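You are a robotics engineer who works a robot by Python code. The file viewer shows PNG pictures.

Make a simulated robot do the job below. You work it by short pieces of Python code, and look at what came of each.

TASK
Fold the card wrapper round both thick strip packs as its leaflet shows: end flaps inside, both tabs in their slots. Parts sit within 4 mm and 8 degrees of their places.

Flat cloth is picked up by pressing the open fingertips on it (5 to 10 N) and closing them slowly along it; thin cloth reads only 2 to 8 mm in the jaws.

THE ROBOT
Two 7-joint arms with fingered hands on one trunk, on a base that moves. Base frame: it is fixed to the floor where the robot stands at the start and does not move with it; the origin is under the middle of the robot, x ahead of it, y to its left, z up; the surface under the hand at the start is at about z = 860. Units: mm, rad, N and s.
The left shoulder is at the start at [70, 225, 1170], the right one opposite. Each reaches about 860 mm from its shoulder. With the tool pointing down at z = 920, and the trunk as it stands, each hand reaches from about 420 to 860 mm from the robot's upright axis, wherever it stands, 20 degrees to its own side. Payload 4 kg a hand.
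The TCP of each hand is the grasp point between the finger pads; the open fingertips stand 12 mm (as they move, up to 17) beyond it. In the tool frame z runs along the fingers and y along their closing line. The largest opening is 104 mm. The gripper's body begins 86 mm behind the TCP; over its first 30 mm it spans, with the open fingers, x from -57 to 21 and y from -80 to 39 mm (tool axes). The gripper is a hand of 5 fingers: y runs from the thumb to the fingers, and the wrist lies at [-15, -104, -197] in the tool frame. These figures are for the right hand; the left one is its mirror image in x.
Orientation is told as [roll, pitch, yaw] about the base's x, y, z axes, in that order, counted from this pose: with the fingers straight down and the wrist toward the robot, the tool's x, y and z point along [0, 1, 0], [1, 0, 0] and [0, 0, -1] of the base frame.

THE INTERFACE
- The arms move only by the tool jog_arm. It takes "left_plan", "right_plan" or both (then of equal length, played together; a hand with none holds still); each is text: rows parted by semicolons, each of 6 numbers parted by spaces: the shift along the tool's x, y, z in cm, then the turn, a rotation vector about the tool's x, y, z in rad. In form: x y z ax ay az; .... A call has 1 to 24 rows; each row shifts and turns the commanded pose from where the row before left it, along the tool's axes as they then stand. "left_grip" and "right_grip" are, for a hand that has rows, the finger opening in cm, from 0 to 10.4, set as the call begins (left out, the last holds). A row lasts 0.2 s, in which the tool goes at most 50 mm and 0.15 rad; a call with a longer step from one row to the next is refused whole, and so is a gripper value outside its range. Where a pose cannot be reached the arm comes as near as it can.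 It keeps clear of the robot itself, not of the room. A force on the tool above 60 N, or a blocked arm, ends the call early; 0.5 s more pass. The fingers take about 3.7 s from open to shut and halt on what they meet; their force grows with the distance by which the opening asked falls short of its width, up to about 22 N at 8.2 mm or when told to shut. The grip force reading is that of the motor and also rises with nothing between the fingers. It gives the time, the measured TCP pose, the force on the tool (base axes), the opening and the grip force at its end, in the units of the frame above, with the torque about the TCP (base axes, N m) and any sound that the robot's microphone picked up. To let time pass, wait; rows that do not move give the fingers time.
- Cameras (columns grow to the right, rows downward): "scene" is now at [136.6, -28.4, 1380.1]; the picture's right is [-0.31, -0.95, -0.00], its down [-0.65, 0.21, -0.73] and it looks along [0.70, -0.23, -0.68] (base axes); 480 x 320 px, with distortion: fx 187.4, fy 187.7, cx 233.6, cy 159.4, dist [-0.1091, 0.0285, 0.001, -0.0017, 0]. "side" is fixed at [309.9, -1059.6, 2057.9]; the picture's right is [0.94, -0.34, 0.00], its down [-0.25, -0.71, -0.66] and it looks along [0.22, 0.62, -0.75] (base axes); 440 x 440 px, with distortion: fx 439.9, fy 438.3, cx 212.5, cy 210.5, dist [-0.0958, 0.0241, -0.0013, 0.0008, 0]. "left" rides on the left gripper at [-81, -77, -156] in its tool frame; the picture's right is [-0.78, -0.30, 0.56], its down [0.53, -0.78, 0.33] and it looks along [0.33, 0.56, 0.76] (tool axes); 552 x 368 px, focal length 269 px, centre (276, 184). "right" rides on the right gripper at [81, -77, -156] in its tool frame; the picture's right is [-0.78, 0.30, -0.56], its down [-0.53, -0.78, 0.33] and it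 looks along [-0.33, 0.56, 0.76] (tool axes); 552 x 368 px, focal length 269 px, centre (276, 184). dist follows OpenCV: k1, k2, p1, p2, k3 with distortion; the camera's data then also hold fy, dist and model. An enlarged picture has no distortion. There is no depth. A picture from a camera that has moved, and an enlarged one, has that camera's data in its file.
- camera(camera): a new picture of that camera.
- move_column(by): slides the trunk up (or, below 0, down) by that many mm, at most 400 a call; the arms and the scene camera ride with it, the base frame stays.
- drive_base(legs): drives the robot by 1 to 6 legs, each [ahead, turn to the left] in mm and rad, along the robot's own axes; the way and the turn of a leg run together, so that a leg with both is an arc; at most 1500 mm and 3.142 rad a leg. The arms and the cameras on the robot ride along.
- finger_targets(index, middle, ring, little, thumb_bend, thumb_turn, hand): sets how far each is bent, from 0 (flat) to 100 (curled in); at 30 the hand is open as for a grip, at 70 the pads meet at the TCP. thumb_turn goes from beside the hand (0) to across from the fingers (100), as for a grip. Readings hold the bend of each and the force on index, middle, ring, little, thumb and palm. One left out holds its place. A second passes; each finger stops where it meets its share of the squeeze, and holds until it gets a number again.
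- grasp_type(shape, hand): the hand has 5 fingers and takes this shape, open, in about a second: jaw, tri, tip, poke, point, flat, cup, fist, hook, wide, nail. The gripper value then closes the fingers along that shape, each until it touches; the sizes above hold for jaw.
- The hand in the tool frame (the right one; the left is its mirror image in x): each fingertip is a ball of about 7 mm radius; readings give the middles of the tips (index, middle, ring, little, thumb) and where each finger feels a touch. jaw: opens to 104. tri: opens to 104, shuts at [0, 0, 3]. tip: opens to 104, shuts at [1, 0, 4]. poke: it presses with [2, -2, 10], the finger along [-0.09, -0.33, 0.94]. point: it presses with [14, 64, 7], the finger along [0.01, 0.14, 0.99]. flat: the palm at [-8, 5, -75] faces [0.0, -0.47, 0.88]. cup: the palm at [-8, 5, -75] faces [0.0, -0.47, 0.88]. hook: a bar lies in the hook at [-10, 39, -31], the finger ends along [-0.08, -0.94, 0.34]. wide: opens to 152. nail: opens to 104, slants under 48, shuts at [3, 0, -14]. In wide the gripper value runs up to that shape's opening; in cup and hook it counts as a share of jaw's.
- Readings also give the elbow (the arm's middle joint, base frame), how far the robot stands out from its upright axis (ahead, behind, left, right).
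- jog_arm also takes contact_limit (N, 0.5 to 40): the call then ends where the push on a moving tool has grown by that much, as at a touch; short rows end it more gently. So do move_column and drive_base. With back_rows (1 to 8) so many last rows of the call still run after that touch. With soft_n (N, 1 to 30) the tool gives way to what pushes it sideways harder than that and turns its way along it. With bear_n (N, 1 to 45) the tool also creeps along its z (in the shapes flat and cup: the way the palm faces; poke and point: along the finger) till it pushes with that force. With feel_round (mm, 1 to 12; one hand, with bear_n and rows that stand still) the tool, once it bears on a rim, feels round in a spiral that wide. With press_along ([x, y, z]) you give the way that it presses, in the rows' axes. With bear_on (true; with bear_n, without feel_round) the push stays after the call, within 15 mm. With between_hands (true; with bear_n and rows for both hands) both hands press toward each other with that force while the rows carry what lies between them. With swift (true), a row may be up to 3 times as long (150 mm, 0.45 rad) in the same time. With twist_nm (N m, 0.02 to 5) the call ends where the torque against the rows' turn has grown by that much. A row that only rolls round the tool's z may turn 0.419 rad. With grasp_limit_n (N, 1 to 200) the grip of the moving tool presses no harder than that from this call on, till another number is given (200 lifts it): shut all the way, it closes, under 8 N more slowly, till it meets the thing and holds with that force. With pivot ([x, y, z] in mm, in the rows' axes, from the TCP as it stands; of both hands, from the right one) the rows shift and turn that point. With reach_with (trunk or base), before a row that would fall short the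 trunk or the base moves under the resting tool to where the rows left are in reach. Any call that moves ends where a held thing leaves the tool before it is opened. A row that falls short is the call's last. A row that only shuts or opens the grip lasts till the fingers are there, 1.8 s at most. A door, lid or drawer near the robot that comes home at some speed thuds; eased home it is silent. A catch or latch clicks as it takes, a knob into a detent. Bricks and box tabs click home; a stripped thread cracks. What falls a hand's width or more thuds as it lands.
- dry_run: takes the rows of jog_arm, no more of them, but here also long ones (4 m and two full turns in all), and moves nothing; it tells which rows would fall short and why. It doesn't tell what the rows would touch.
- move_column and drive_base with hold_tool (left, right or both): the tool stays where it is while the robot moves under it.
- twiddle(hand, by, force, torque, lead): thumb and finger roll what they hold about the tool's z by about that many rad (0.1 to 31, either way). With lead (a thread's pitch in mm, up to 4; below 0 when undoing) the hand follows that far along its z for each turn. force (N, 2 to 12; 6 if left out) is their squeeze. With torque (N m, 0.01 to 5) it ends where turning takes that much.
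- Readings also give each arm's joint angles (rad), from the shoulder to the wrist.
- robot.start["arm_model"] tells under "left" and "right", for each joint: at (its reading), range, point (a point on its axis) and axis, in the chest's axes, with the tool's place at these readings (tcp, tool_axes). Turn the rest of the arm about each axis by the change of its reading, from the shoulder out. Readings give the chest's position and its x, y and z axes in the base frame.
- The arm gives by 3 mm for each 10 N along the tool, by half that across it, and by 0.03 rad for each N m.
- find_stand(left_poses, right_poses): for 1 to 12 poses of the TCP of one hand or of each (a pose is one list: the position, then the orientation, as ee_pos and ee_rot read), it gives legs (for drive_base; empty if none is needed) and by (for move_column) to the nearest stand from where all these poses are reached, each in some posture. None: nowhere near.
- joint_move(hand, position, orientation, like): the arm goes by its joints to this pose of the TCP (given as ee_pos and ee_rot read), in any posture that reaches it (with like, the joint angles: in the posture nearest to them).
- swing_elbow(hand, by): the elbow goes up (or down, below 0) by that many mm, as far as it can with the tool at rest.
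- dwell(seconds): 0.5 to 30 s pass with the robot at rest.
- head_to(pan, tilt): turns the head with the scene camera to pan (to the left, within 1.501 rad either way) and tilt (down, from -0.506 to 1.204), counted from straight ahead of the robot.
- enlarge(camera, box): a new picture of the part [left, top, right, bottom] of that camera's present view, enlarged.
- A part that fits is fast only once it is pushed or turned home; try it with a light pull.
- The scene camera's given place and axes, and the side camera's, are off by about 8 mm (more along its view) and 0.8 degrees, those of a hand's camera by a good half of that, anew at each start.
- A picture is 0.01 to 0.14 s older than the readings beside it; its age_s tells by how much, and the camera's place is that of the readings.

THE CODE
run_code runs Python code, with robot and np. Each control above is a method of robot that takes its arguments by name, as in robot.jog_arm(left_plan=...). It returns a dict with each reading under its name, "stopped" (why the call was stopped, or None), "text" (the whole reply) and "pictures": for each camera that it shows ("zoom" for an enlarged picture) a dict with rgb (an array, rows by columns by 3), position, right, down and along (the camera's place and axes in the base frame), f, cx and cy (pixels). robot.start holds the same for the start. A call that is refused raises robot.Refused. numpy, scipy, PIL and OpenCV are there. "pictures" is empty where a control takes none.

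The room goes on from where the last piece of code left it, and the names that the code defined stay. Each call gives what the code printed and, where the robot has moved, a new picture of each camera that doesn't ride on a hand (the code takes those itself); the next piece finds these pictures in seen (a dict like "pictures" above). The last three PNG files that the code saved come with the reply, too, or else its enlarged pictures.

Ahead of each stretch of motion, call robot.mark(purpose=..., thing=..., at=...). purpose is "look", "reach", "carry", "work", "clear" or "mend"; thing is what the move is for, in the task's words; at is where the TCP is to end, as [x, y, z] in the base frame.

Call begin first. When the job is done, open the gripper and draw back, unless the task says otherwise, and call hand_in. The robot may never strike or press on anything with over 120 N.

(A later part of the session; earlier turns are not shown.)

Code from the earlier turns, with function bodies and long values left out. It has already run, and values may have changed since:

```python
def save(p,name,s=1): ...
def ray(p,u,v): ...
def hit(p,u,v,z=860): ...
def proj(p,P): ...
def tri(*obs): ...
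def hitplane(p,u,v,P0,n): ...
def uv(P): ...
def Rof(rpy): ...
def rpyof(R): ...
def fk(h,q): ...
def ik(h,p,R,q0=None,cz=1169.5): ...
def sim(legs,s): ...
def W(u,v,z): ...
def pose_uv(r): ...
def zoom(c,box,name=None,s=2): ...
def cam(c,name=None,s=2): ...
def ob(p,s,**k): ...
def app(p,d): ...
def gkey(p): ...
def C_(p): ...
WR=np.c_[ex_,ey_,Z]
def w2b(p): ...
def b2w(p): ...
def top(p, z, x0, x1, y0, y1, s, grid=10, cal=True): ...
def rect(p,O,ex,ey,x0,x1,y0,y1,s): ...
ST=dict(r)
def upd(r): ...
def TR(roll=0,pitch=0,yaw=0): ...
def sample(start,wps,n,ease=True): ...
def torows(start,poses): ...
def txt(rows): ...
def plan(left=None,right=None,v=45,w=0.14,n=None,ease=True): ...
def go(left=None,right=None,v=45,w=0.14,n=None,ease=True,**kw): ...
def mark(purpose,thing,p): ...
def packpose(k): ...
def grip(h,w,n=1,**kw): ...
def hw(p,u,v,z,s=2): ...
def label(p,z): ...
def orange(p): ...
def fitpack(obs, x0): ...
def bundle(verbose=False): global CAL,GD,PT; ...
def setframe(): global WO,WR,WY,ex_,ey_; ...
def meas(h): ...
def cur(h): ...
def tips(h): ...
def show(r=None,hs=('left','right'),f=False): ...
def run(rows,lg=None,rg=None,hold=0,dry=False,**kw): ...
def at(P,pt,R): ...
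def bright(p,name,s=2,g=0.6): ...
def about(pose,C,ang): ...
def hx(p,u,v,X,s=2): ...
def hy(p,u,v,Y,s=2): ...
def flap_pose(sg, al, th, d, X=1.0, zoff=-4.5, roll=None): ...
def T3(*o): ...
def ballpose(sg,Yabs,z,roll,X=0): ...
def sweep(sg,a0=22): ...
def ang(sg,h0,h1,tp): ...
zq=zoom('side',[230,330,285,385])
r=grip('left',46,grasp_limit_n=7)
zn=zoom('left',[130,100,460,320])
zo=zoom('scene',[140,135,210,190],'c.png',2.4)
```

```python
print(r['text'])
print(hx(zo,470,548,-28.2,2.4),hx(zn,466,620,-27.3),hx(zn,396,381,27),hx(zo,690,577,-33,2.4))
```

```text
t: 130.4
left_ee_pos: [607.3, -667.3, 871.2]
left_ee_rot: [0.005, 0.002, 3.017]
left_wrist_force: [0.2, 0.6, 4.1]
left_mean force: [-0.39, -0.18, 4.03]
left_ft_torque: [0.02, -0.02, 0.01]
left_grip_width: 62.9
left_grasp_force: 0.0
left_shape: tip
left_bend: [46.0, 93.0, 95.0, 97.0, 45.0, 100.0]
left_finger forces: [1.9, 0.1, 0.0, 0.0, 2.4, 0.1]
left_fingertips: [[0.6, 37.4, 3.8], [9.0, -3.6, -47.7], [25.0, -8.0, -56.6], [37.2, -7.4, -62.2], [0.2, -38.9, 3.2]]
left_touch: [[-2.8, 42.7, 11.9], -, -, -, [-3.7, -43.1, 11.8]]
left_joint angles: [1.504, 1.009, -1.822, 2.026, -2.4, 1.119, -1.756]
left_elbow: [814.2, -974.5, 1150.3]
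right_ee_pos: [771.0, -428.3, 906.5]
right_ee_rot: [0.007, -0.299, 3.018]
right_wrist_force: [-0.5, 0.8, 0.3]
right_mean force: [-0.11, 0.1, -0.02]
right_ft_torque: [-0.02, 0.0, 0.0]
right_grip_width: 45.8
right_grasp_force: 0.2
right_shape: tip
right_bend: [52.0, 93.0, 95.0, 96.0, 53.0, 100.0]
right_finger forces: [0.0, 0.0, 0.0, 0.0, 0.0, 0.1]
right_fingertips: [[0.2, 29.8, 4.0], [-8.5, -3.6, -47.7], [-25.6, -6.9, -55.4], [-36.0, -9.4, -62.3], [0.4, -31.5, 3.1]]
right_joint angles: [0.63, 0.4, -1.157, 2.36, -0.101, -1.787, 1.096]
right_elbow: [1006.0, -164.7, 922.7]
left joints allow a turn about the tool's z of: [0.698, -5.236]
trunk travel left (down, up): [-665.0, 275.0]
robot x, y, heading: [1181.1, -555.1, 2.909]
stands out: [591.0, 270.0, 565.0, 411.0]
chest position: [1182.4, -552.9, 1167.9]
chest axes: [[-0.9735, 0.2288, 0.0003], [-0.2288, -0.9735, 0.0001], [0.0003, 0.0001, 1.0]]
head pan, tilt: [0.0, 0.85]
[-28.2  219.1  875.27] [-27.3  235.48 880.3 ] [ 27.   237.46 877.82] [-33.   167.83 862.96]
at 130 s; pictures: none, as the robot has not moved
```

```python
mark('work','left end flap: fold it up',[0,135,942])
r=go(left=[([0.3,225,875],TR()),([0.3,221.5,878],TR())],n=5,ease=False,lg=38,grasp_limit_n=5);show(r,['left'],f=True)
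zn=zoom('left',[130,100,460,320]);bright(zn,'a.png');zo=zoom('scene',[140,135,210,190],'c.png',2.4)
```

```text
t 131.6 stopped None {}
left p [  0.4 222.7 875.3] cmd [  0.3 221.9 877.2] rpy [-0.003  0.003 -0.002] F [-0.57 -0.27  0.9 ] T [ 0.01 -0.02 -0.04] w 62.8 gf 0.2 [0.0, 0.0, 0.1, 0.0, 0.0, 0.0] q [1.511, 1.004, -1.813, 2.028, -2.384, 1.122, -1.756]
  tips tool [[0.6, 37.4, 3.8], [9.0, -3.6, -47.7], [25.0, -8.0, -56.6], [37.2, -7.4, -62.2], [0.2, -38.9, 3.2]] bend [46.0, 93.0, 95.0, 97.0, 44.0, 100.0] 
  tips w [[37.8, 223.2, 871.4], [-3.1, 231.9, 923.0], [-7.4, 247.9, 931.8], [-6.8, 260.1, 937.4], [-38.5, 223.0, 872.2]] elbow [-242.36  502.99 1152.  ]
at 133 s; pictures: scene, side, a.png, c.png
```

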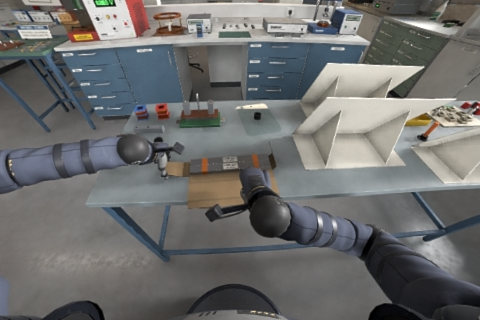

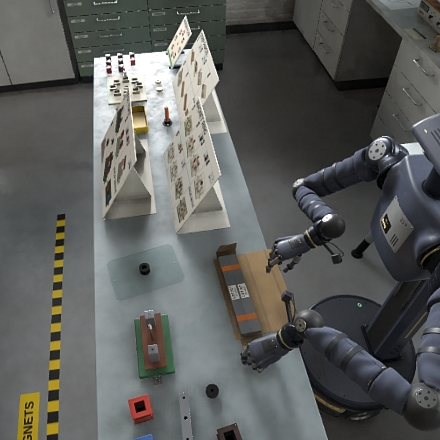

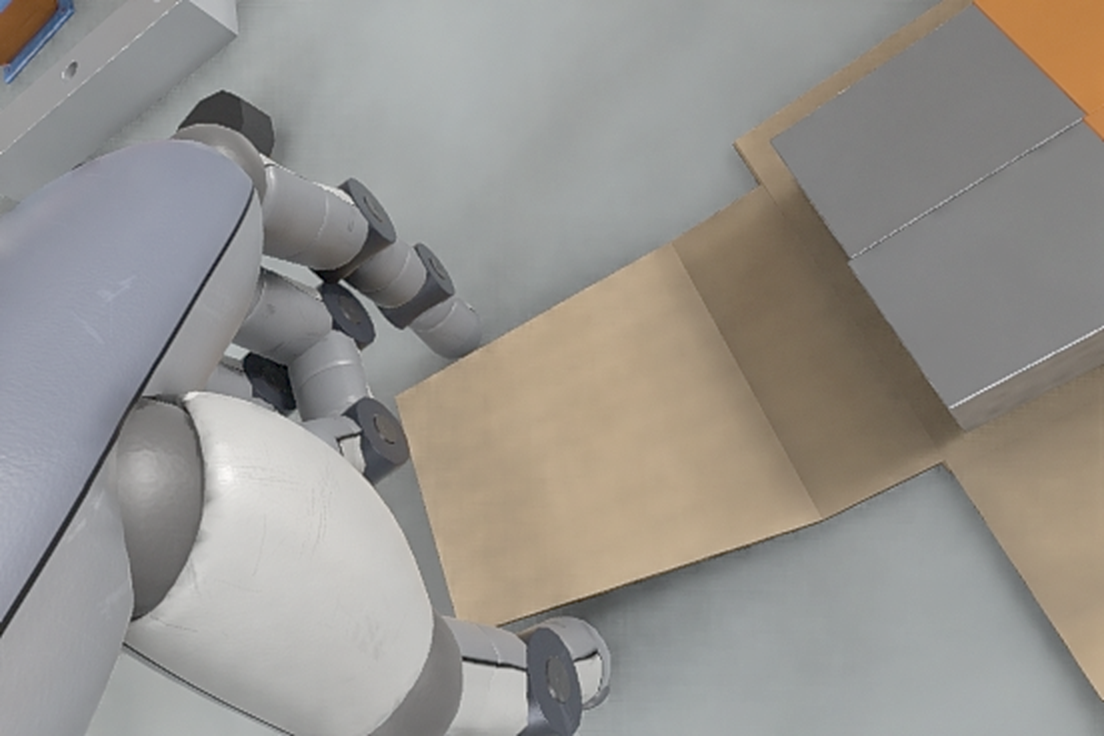

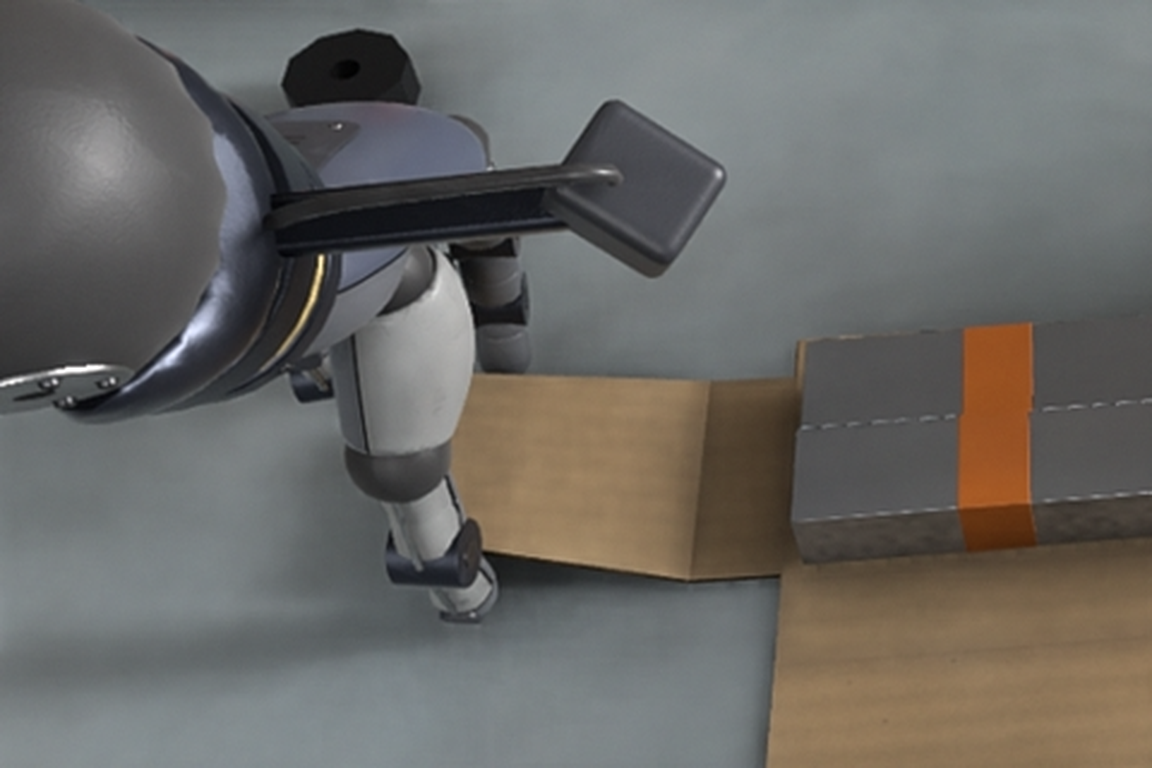

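```python
print(r['text'][:700])
r=grip('left',67,2);show(r,['left'],f=True)
r=grip('left',40,4,grasp_limit_n=9);show(r,['left'],f=True)
zn=zoom('left',[130,100,460,320]);bright(zn,'a.png');zo=zoom('scene',[140,135,210,190],'c.png',2.4)
```

```text
t: 131.6
left_ee_pos: [607.4, -663.8, 875.3]
left_ee_rot: [-0.003, 0.003, 3.017]
left_wrist_force: [0.6, 0.2, 0.9]
left_ft_torque: [-0.01, 0.02, -0.04]
left_grip_width: 62.8
left_grasp_force: 0.2
left_shape: tip
left_bend: [46.0, 93.0, 95.0, 97.0, 44.0, 100.0]
left_finger forces: [0.0, 0.0, 0.1, 0.0, 0.0, 0.0]
left_fingertips: [[0.6, 37.4, 3.8], [9.0, -3.6, -47.7], [25.0, -8.0, -56.6], [37.2, -7.4, -62.2], [0.2, -38.9, 3.2]]
left_joint angles: [1.511, 1.004, -1.813, 2.028, -2.384, 1.122, -1.756]
left_elbow: [814.1, -971.6, 1152.0]
right_ee_pos: [770.6, -428.4, 906.4]
right_ee_rot: [0.007, -0.299, 3.018]
right_wrist_force: [-0.3, 0.3, -0.4]
right_ft_torque: [0.0, 0.0, -0.03]
right_grip_width:
t 136.0 stopped None {'left_mean force': [-0.05, -0.08, 0.01], 'right_mean force': [0.03, 0.36, 0.3]}
left p [  0.4 222.9 875. ] cmd [  0.4 222.2 876.5] rpy [-0.003  0.003 -0.   ] F [-0.21  0.07  0.3 ] T [-0.01  0.01  0.  ] w 65.7 gf 0.0 [0.0, 0.0, 0.1, 0.0, 0.0, 0.0] q [1.511, 1.004, -1.813, 2.028, -2.384, 1.122, -1.756]
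  tips tool [[-0.3, 39.1, 3.9], [9.0, -3.6, -47.7], [25.0, -8.0, -56.6], [37.2, -7.4, -62.2], [-0.2, -41.4, 3.0]] bend [44.0, 93.0, 95.0, 97.0, 44.0, 100.0] 
  tips w [[39.5, 222.6, 871.0], [-3.0, 232.1, 922.7], [-7.4, 248.1, 931.5], [-6.8, 260.3, 937.1], [-41.0, 222.7, 872.1]] elbow [-242.36  502.99 1152.  ]
t 137.9 stopped None {'left_mean force': [-0.33, -0.5, 0.05], 'left_touch': [[-2.6, 27.7, -15.1], None, None, None, [-2.6, -28.5, -15.0]], 'right_mean force': [0.16, -0.01, 0.06]}
left p [  0.5 223.2 875.1] cmd [  0.4 222.5 876.1] rpy [-0.003  0.003 -0.   ] F [-0.67  1.33  1.2 ] T [0.02 0.   0.  ] w 38.5 gf 1.4 [2.1, 0.3, 0.0, 0.0, 1.8, 0.1] q [1.511, 1.005, -1.813, 2.028, -2.386, 1.122, -1.756]
  tips tool [[0.1, 24.0, 4.8], [7.7, -4.3, -53.6], [24.8, -6.5, -62.3], [37.9, -7.3, -67.2], [0.3, -29.7, 3.0]] bend [56.0, 98.0, 99.0, 100.0, 54.0, 100.0] 
  tips w [[24.5, 223.3, 870.2], [-3.6, 231.1, 928.7], [-5.8, 248.2, 937.3], [-6.6, 261.3, 942.2], [-29.2, 223.5, 872.2]] elbow [-242.36  502.99 1152.  ]
  touch w [[28.2, 220.7, 890.1], None, None, None, [-28.0, 220.7, 890.2]]
at 138 s; pictures: scene, side, a.png, c.png
```

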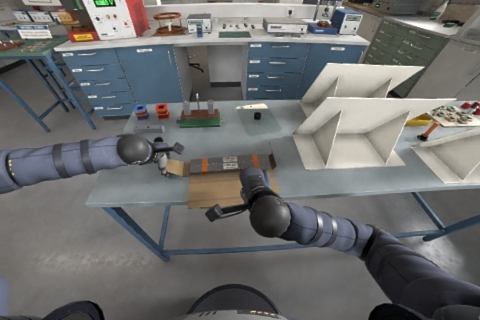

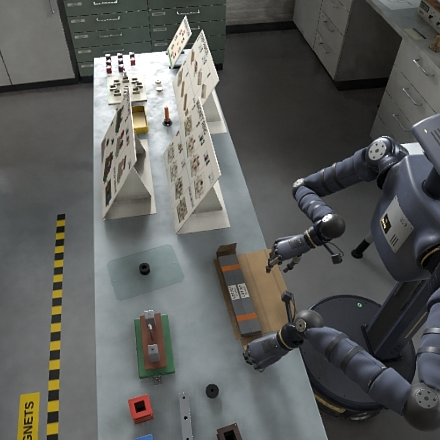

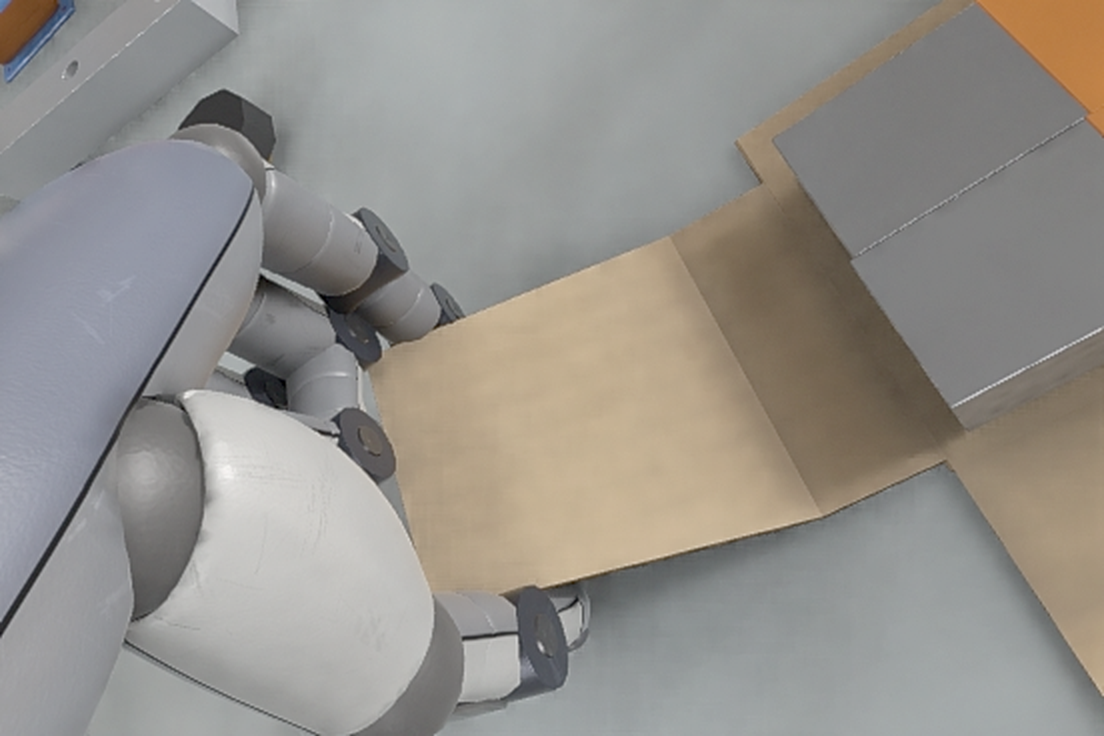

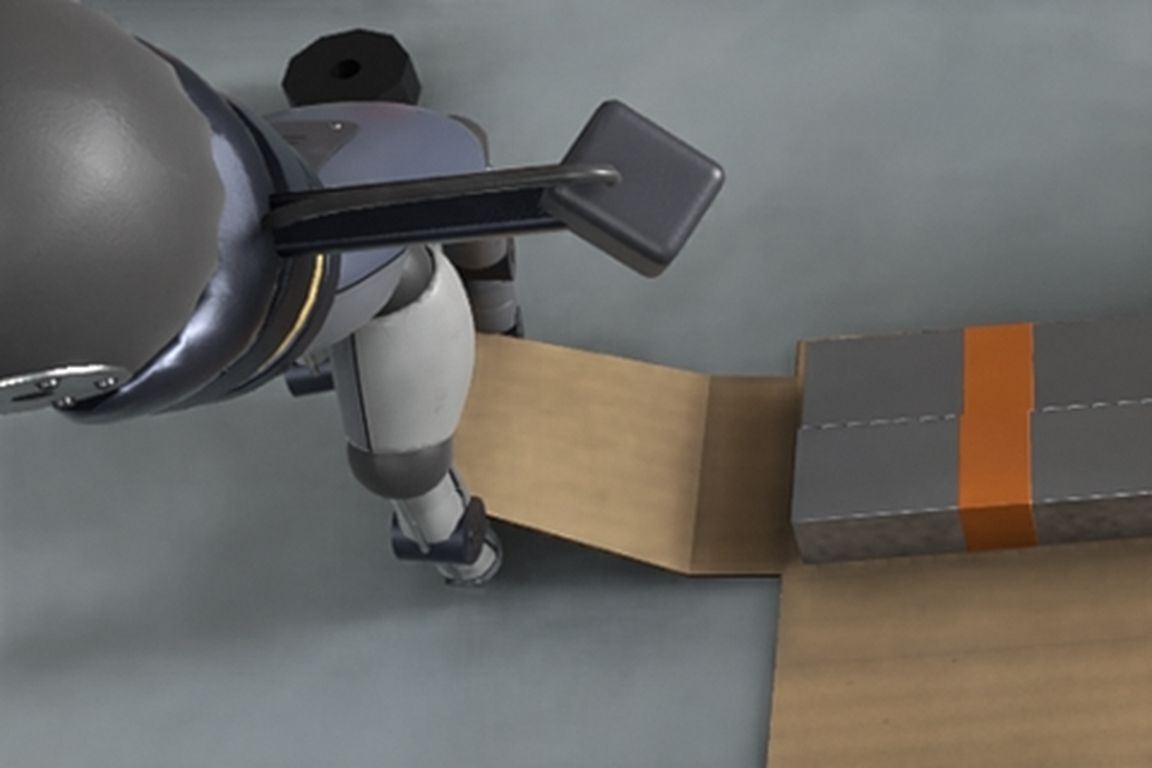

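```python
BT=[0,-1.2,3.3]
ps=[ballpose(1,146+78*np.cos(0.22),861+78*np.sin(0.22),0)]+sweep(1)
rows=torows(cur('left'),ps);run({'left':rows},dry=True)
mark('work','left end flap: fold it up and over the packs',ps[-1][0])
r=run({'left':rows[:8]},grasp_limit_n=200);show(r,['left'],f=True)
zo=zoom('scene',[150,125,235,190],'b.png',2.4);zn=cam('left','a.png')
```

```text
every row is in reach
left fingertips at the last pose, as now bent (base frame): [[600.0, -517.0, 892.0], [624.0, -556.0, 938.0], [623.0, -574.0, 937.0], [623.0, -587.0, 935.0], [653.0, -524.0, 893.0]]
t 140.0 stopped None {}
left p [  2.6 133.7 944.6] cmd [  1.6 134.6 943.2] rpy [-0.003  0.003 -0.   ] F [0.5  0.06 0.8 ] T [-0.02  0.01  0.01] w 40.3 gf 1.0 [0.2, 0.0, 0.0, 0.0, 0.3, 0.0] q [1.614, 0.768, -1.71, 2.007, -2.231, 1.344, -1.684]
  tips tool [[-0.2, 27.3, 3.8], [7.9, -4.2, -48.5], [24.4, -6.7, -56.2], [35.8, -7.8, -62.3], [0.3, -29.7, 3.0]] bend [54.0, 94.0, 96.0, 96.0, 53.0, 100.0] 
  tips w [[29.9, 133.5, 940.7], [-1.4, 141.8, 993.1], [-3.9, 158.3, 1000.7], [-5.0, 169.7, 1006.8], [-27.1, 134.0, 941.7]] elbow [-191.8   445.74 1178.8 ]
at 140 s; pictures: scene, side, b.png, a.png
```

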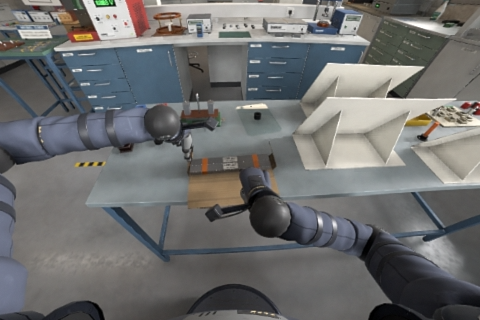

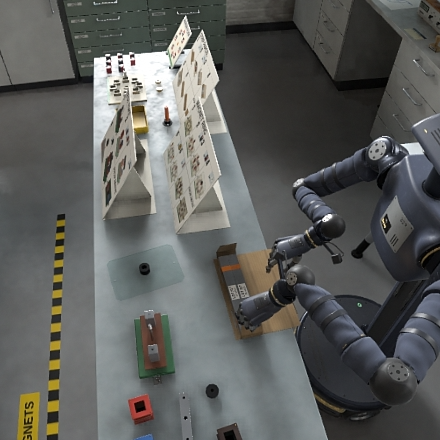

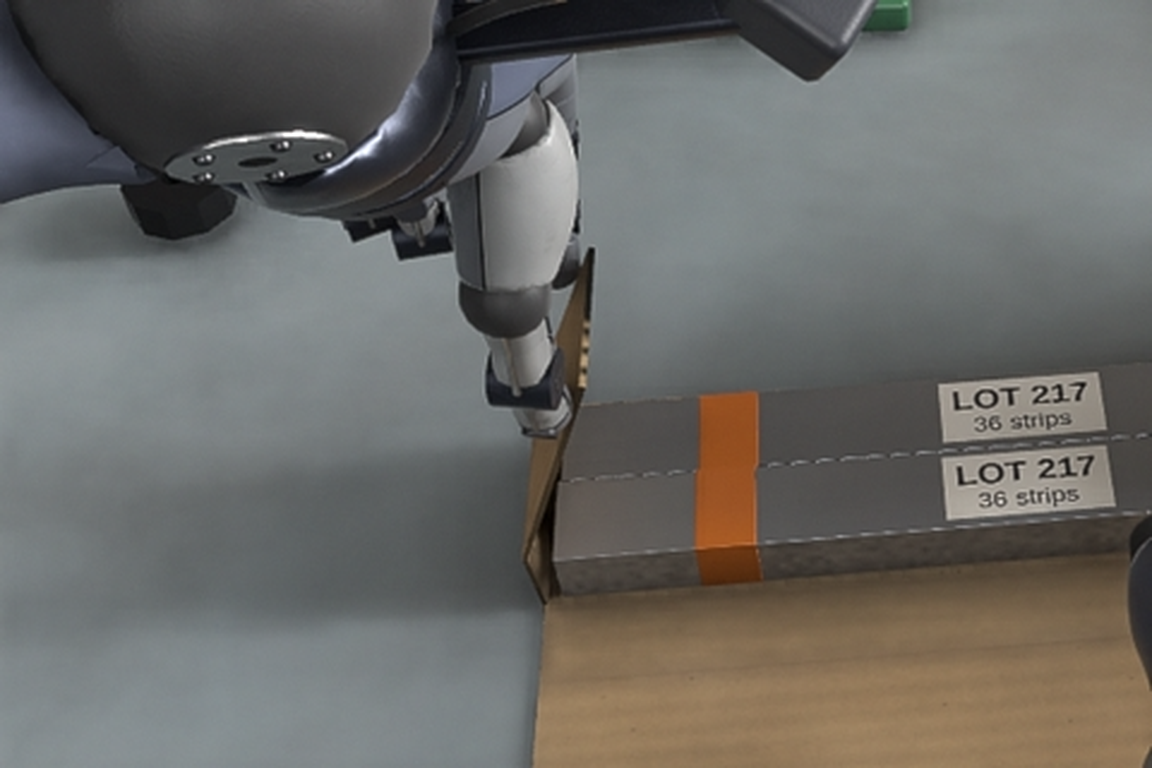

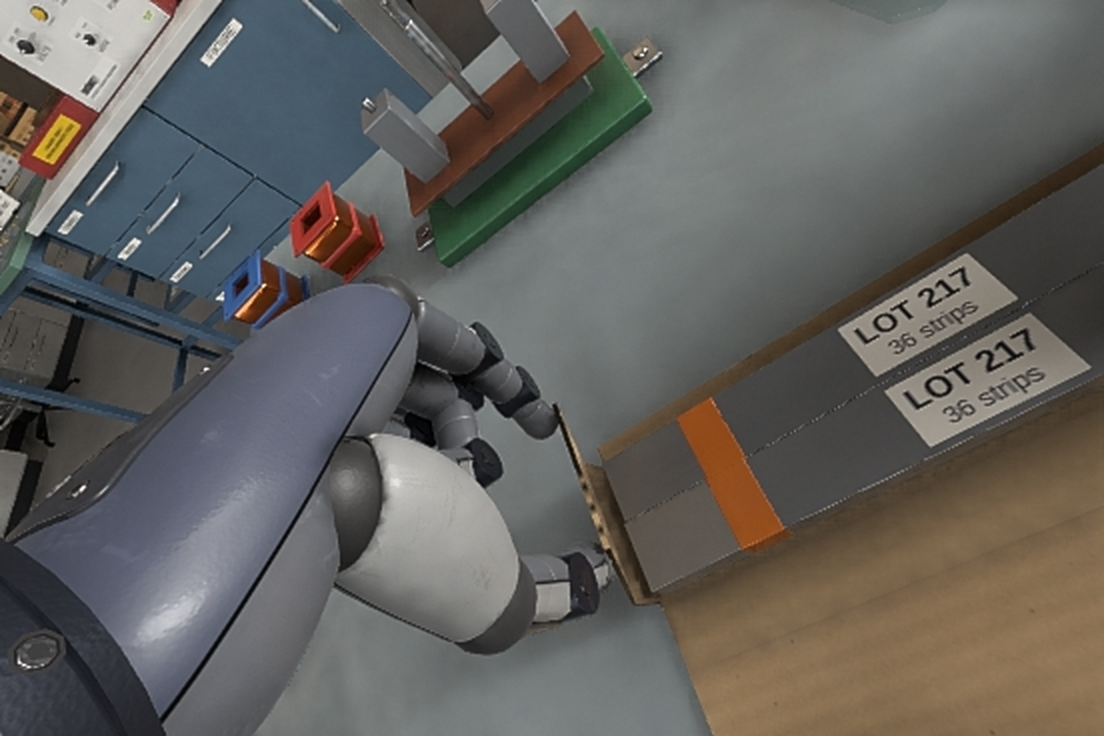

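```python
ps=[]
for t,d,ro in ((122,54,0.03),(134,53,0.12),(146,53,0.24),(157,54,0.36),(167,56,0.45),(174,59,0.5),(178,61,0.52)):
    t=np.radians(t);ps.append(ballpose(1,140.8+d*np.cos(t)+7.75*np.sin(t),882.6+d*np.sin(t)-7.75*np.cos(t),ro))
r=run({'left':torows(cur('left'),ps)},lg=18);show(r,['left'],f=True)
zn=zoom('left',[130,110,400,330]);bright(zn,'a.png');zo=zoom('scene',[170,140,235,190],'c.png',2.4)
```

```text
t 141.5 stopped stopped in row 6 (left hand): the held thing left the tool; the commanded pose is now the measured one {'left_touch': [None, None, None, None, [6.3, -19.2, 11.3]], 'stopped in row 6 (left hand)': 'the held thing left the tool; the commanded pose is now the measured one'}
left p [  1.2  88.5 906. ] cmd [  1.2  88.5 906. ] rpy [-0.449 -0.001  0.001] F [-0.26  0.47  0.1 ] T [-0.04  0.05  0.  ] w 16.4 gf 0.1 [0.0, 0.0, 0.0, 0.1, 0.6, 0.1] q [1.403, 0.873, -1.663, 2.011, -2.405, 0.909, -1.452]
  tips tool [[0.1, 16.3, 3.4], [8.0, -4.7, -46.8], [24.9, -7.0, -55.5], [35.8, -7.8, -62.3], [-0.6, -17.0, 2.6]] bend [62.0, 93.0, 95.0, 96.0, 63.0, 100.0] 
  tips w [[17.6, 87.2, 902.9], [-3.5, 116.0, 944.7], [-5.8, 135.0, 945.2], [-6.6, 147.8, 946.6], [-15.7, 86.8, 903.9]] elbow [-210.97  472.19 1126.6 ]
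  touch w [None, None, None, None, [-17.9, 89.3, 893.1]]
at 141 s; pictures: scene, side, a.png, c.png
```

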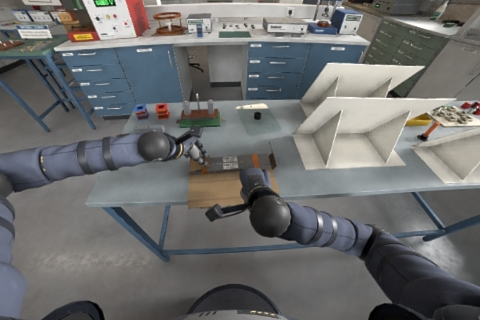

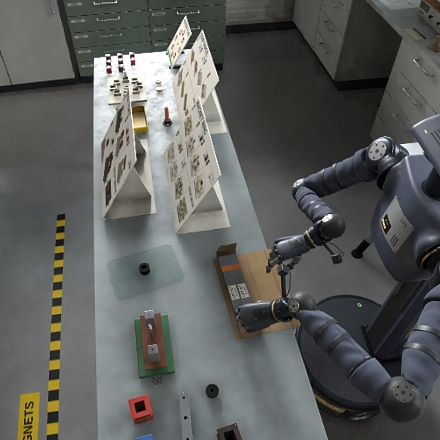

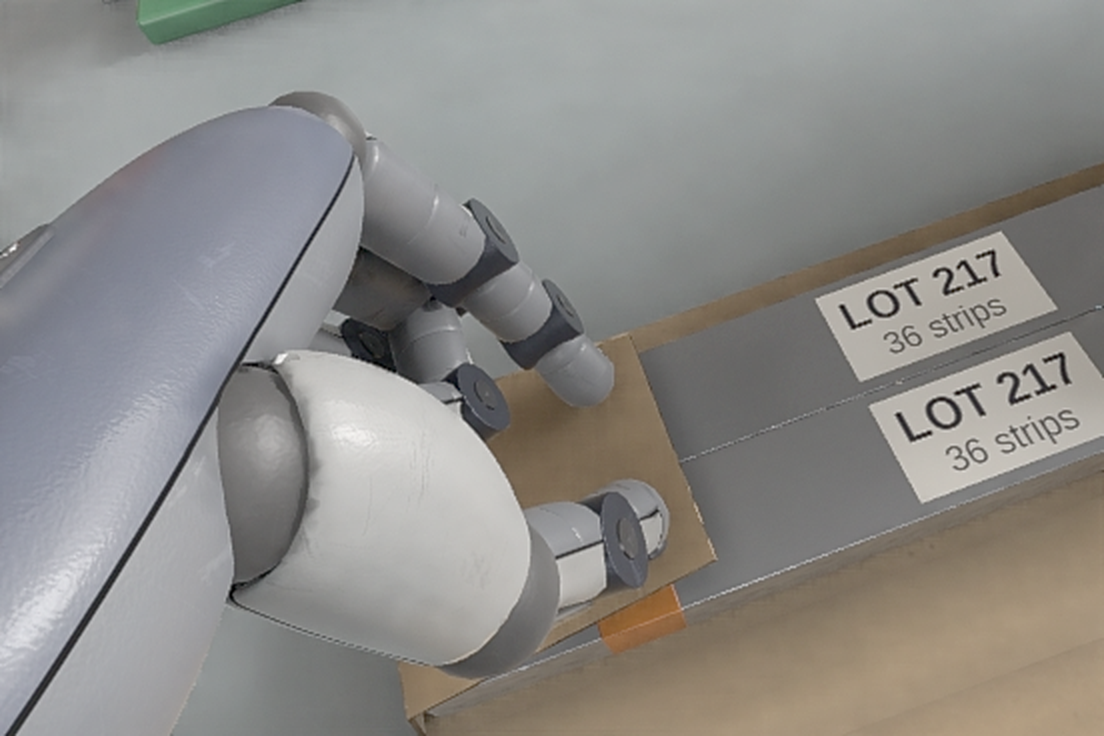

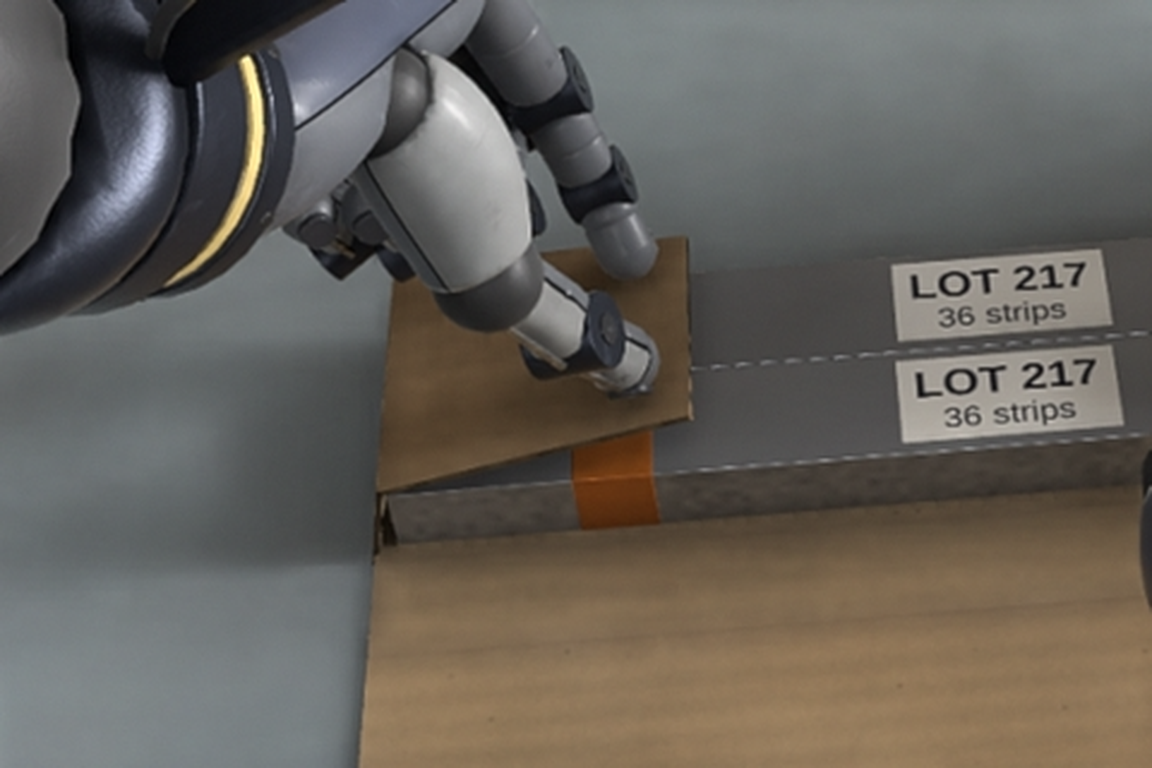

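```python
h1=hx(zo,377,493,-33,2.4);ang(1,hx(zo,376,553,-33,2.4),h1,hx(zo,692,418,-27,2.4))
Yt=h1[1]-70.1;print(Yt)
mark('work','left end flap: set its crease square',ballpose(1,Yt+7,890.5,0.52)[0])
r=go(left=[ballpose(1,78,893,0.52),ballpose(1,Yt-7.2,891.3,0.52)],v=7);show(r,['left'],f=True)
zo=zoom('scene',[170,140,235,190],'c.png',2.4)
```

```text
[-33.  146.1 860.9] [-33.  142.2 882.4] [-27.   72.4 892.7] wall 100.5 outer 71.1 total 171.6
72.05138860690565
t 143.2 stopped None {'left_touch': [None, None, None, None, [6.8, -25.1, -11.6]]}
left p [ -0.8  66.3 895.8] cmd [  0.6  66.4 894.7] rpy [-0.521 -0.001  0.001] F [-0.34 -0.55  0.7 ] T [0.02 0.   0.  ] w 17.3 gf 0.0 [0.0, 0.0, 0.0, 0.1, 0.6, 0.0] q [1.34, 0.84, -1.642, 1.99, -2.475, 0.86, -1.382]
  tips tool [[0.1, 16.3, 3.4], [8.0, -4.7, -46.8], [24.9, -7.0, -55.5], [35.8, -7.8, -62.3], [-0.6, -17.0, 2.6]] bend [62.0, 93.0, 95.0, 96.0, 64.0, 100.0] 
  tips w [[15.5, 64.7, 892.8], [-5.5, 96.5, 932.4], [-7.8, 115.5, 931.5], [-8.6, 128.4, 932.0], [-17.8, 64.5, 893.8]] elbow [-208.08  465.09 1113.7 ]
  touch w [None, None, None, None, [-25.9, 78.0, 902.5]]
at 143 s; pictures: scene, side, c.png
```

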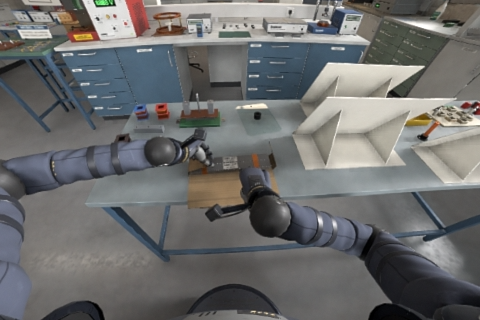

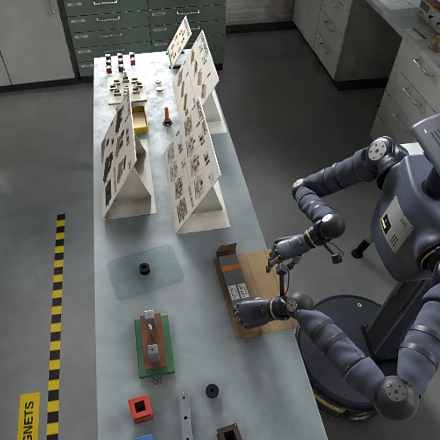

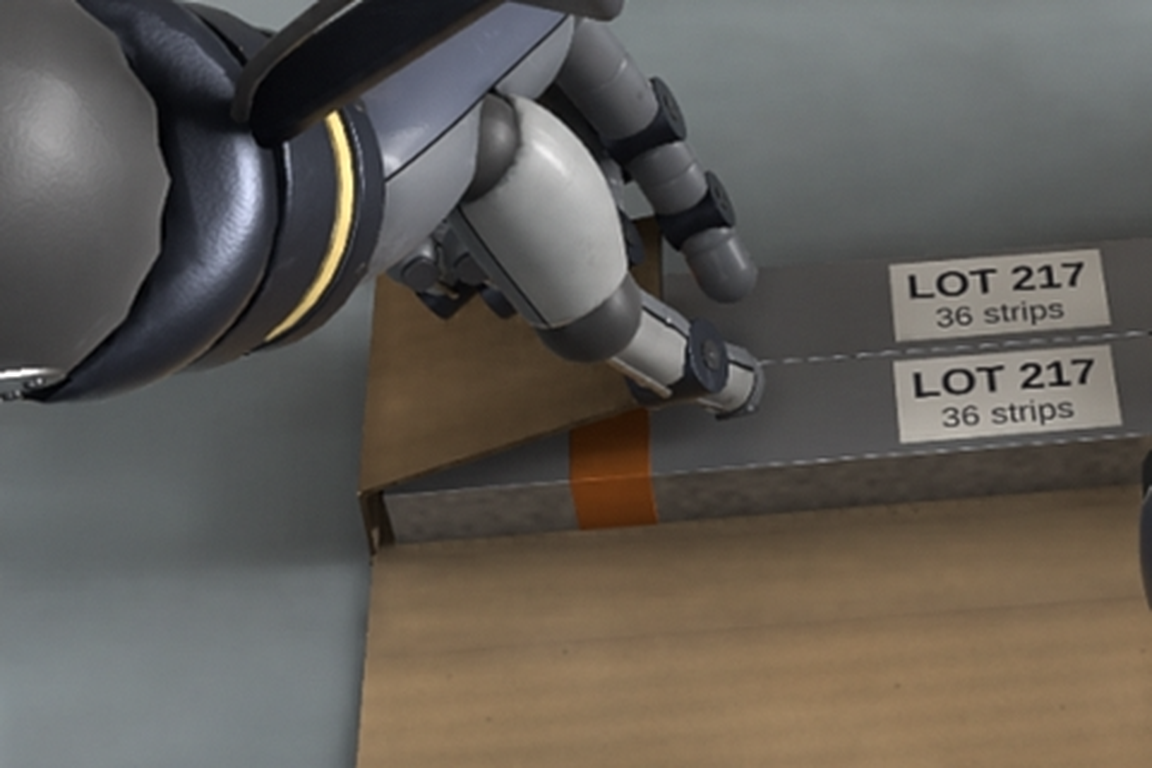

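```python
r=go(left=[ballpose(1,74.3,888.9,0.66,X=2.5)],n=5,hold=1);show(r,['left'],f=True)
zo=zoom('scene',[170,140,235,190],'c.png',2.4)
```

```text
t 144.5 stopped None {'left_touch': [None, None, None, None, [5.6, -22.0, 0.2]]}
left p [  3.7  75.6 891.2] cmd [  3.7  76.1 891.4] rpy [-0.658 -0.001  0.001] F [-0.41 -0.76  1.3 ] T [-0.01  0.02  0.04] w 17.6 gf 0.0 [0.1, 0.1, 0.0, 0.0, 2.2, 0.0] q [1.264, 0.913, -1.609, 1.972, -2.515, 0.679, -1.347]
  tips tool [[0.1, 16.3, 3.4], [8.0, -4.7, -46.8], [24.9, -7.0, -55.5], [35.8, -7.8, -62.3], [0.1, -17.5, 4.8]] bend [62.0, 93.0, 95.0, 96.0, 64.0, 100.0] 
  tips w [[20.0, 73.6, 888.5], [-1.0, 110.6, 923.3], [-3.3, 129.3, 919.9], [-4.1, 142.1, 918.6], [-13.8, 72.8, 887.3]] elbow [-230.1   484.35 1101.9 ]
  touch w [None, None, None, None, [-18.3, 79.9, 887.6]]
at 145 s; pictures: scene, side, c.png
```

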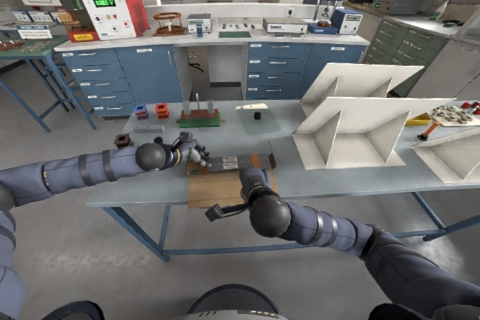

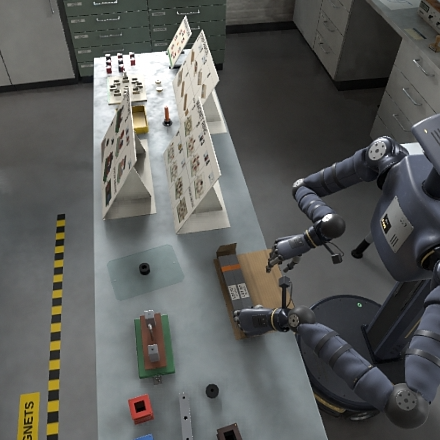

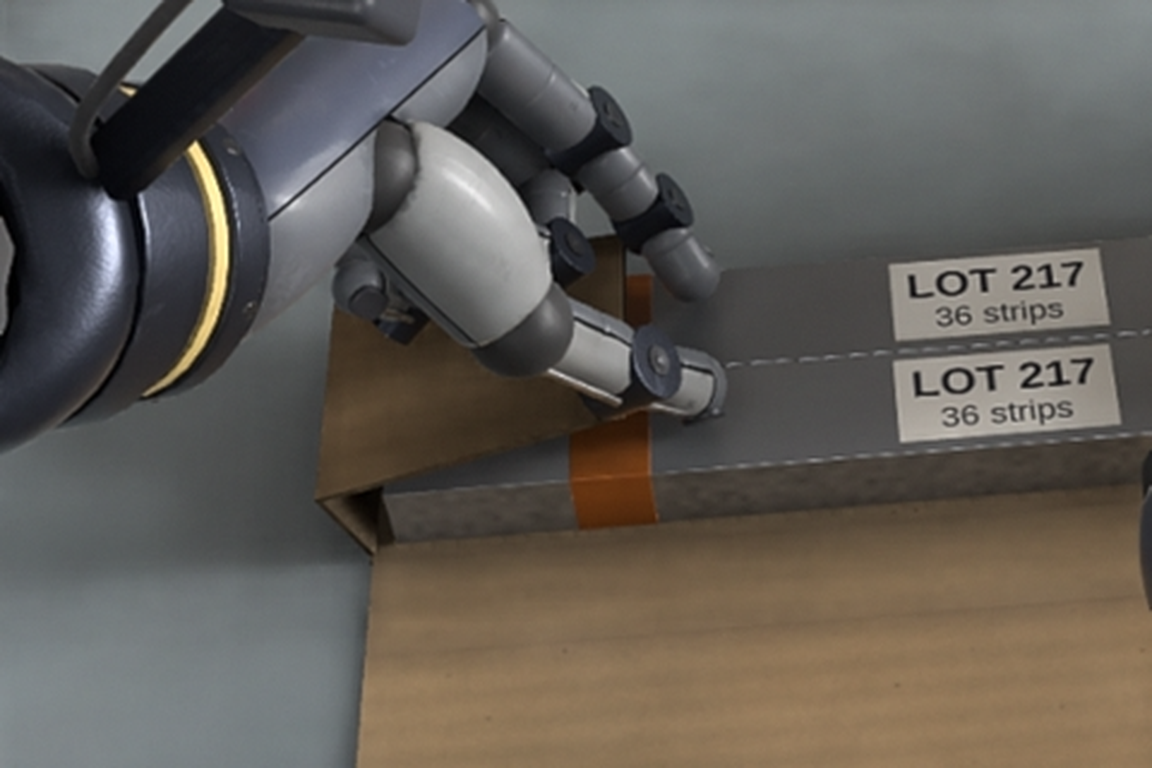

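```python
ang(1,hx(zo,372,553,-33,2.4),hx(zo,314,499,-33,2.4),hx(zo,622,417,-27,2.4))
print(hx(zo,622,235,27,2.4))
def thumbpose(X,Y,z,pitch,w,yaw=0,roll=0): return at([X,Y,z],[0,-(w/2+8),3.1],TR(roll,pitch,yaw))
for yaw in (0,-0.3):
    Lw=[ballpose(1,58,900,0.55),([-10,52,925],TR(-0.45)),([-80,90,935],TR(-0.3,-0.1,yaw/2)),thumbpose(-165,130,890,-0.35,60,yaw,-0.2),thumbpose(-139,125,852,-0.35,60,yaw,-0.2)]
    go(Lw,dry=True)
```

```text
[-33.  146.8 860.8] [-33.  155.6 881.8] [-27.   87.1 894.7] wall 67.1 outer 102.3 total 169.4
[ 27.    87.13 895.24]
left hand would fall short: row 7, 8, 9 (row 7: joint 4, 5 at its end (1 is at the shoulder); short by 12.0 mm and 0.052 rad; another posture of the arm reaches the last pose; with reach_with the robot looks for a place from which the rows are in reach)
left fingertips at the last pose, as now bent (base frame): [[706.0, -577.0, 869.0], [739.0, -599.0, 908.0], [741.0, -618.0, 911.0], [742.0, -630.0, 915.0], [738.0, -581.0, 857.0]]
left hand would fall short: row 8, 9, 11 (row 8: joint 4, 5 at its end (1 is at the shoulder); short by 10.0 mm and 0.052 rad; another posture of the arm reaches the last pose; with reach_with the robot looks for a place from which the rows are in reach)
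left fingertips at the last pose, as now bent (base frame): [[711.0, -562.0, 869.0], [735.0, -593.0, 908.0], [732.0, -612.0, 911.0], [729.0, -624.0, 915.0], [740.0, -575.0, 858.0]]
at 145 s; pictures: scene, side
```

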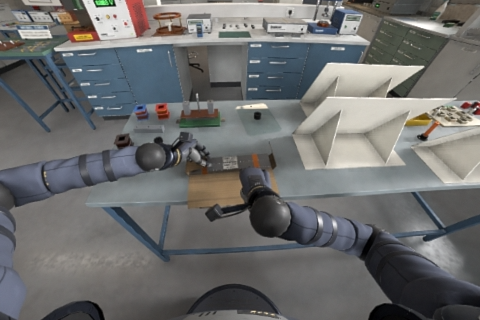

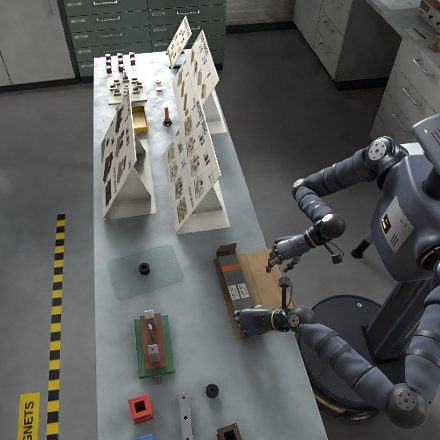

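```python
CH=np.array(ST['chest axes']).T
def ikw(h,pose,q0=None):
    p=CH.T@(w2b(pose[0])-np.array(ST['chest position']));R=CH.T@WR@pose[1]
    q,e=ik(h,p,R,q0 if q0 is not None else ST[h+'_joint angles'],cz=0);P=fk(h,q)[2];return q.round(2),round(e,1),P[3].round(),P[5].round()
for Y in (0,60,105):
  for yaw in (0,0.3,0.5):
    print(Y,yaw,ikw('right',thumbpose(-142,Y,851,-0.35,46,yaw)))
for roll in (0,0.2):
  for pitch in (-0.1,-0.3):
    print('left',roll,pitch,ikw('left',thumbpose(-138,130,853,pitch,60,-0.2,roll)))
Lpark=[ballpose(1,58,900,0.55),([0,52,928],TR(-0.45)),([0,150,975],TR(-0.3)),([0,270,965],TR(-0.2))]
go(Lpark,[thumbpose(-166,-20,870,-0.35,46),thumbpose(-160,0,851,-0.35,46),thumbpose(-139,105,853,-0.35,46,0.35)],dry=True)
```

```text
0 0 (array([ 0.6 ,  0.34, -1.26,  2.19, -0.25, -1.66,  1.16]), np.float64(0.0), array([ 254., -317., -258.]), array([ 281.,  -26., -155.]))
0 0.3 (array([ 0.63,  0.48, -1.23,  2.23, -0.05, -1.36,  1.01]), np.float64(0.0), array([ 253., -360., -240.]), array([ 296.,  -64., -155.]))
0 0.5 (array([ 0.67,  0.56, -1.22,  2.23,  0.11, -1.15,  0.89]), np.float64(0.0), array([ 254., -384., -223.]), array([ 312.,  -87., -155.]))
60 0 (array([ 0.63,  0.16, -1.32,  2.06, -0.29, -1.72,  1.18]), np.float64(0.0), array([ 267., -257., -263.]), array([ 275.,   34., -155.]))
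60 0.3 (array([ 0.65,  0.28, -1.3 ,  2.12, -0.11, -1.44,  1.03]), np.float64(0.0), array([ 270., -299., -252.]), array([ 289.,   -5., -155.]))
60 0.5 (array([ 0.69,  0.36, -1.28,  2.13,  0.04, -1.25,  0.91]), np.float64(0.0), array([ 274., -324., -240.]), array([ 305.,  -27., -155.]))
105 0 (array([ 0.65,  0.02, -1.36,  1.94, -0.32, -1.74,  1.2 ]), np.float64(0.0), array([ 272., -213., -261.]), array([ 270.,   79., -155.]))
105 0.3 (array([ 0.67,  0.15, -1.33,  2.02, -0.15, -1.48,  1.05]), np.float64(0.0), array([ 278., -254., -255.]), array([ 284.,   40., -155.]))
105 0.5 (array([ 0.7 ,  0.22, -1.32,  2.04, -0.01, -1.29,  0.92]), np.float64(0.0), array([ 284., -279., -246.]), array([ 301.,   18., -155.]))
left 0 -0.1 (array([ 1.35,  0.84, -1.83,  2.33, -2.73,  1.35, -1.52]), np.float64(0.0), array([297., 459., -56.]), array([ 322.,  157., -123.]))
left 0 -0.3 (array([ 1.93,  0.4 , -2.54,  2.4 , -2.83,  1.35, -0.77]), np.float64(19.9), array([364., 344.,  94.]), array([ 292.,  142., -131.]))
left 0.2 -0.1 (array([ 1.42,  0.68, -1.9 ,  2.3 , -2.69,  1.58, -1.52]), np.float64(0.0), array([335., 417., -46.]), array([ 318.,  117., -124.]))
left 0.2 -0.3 (array([ 1.7 ,  0.49, -2.32,  2.37, -2.83,  1.61, -1.08]), np.float64(0.0), array([368., 367.,  24.]), array([ 282.,  120., -145.]))
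every row is in reach
left fingertips at the last pose, as now bent (base frame): [[585.0, -708.0, 960.0], [603.0, -728.0, 1009.0], [604.0, -746.0, 1013.0], [603.0, -759.0, 1018.0], [619.0, -712.0, 960.0]]
right fingertips at the last pose, as now bent (base frame): [[703.0, -576.0, 875.0], [749.0, -556.0, 912.0], [751.0, -539.0, 917.0], [752.0, -527.0, 923.0], [759.0, -563.0, 854.0]]
at 145 s; pictures: scene, side
```

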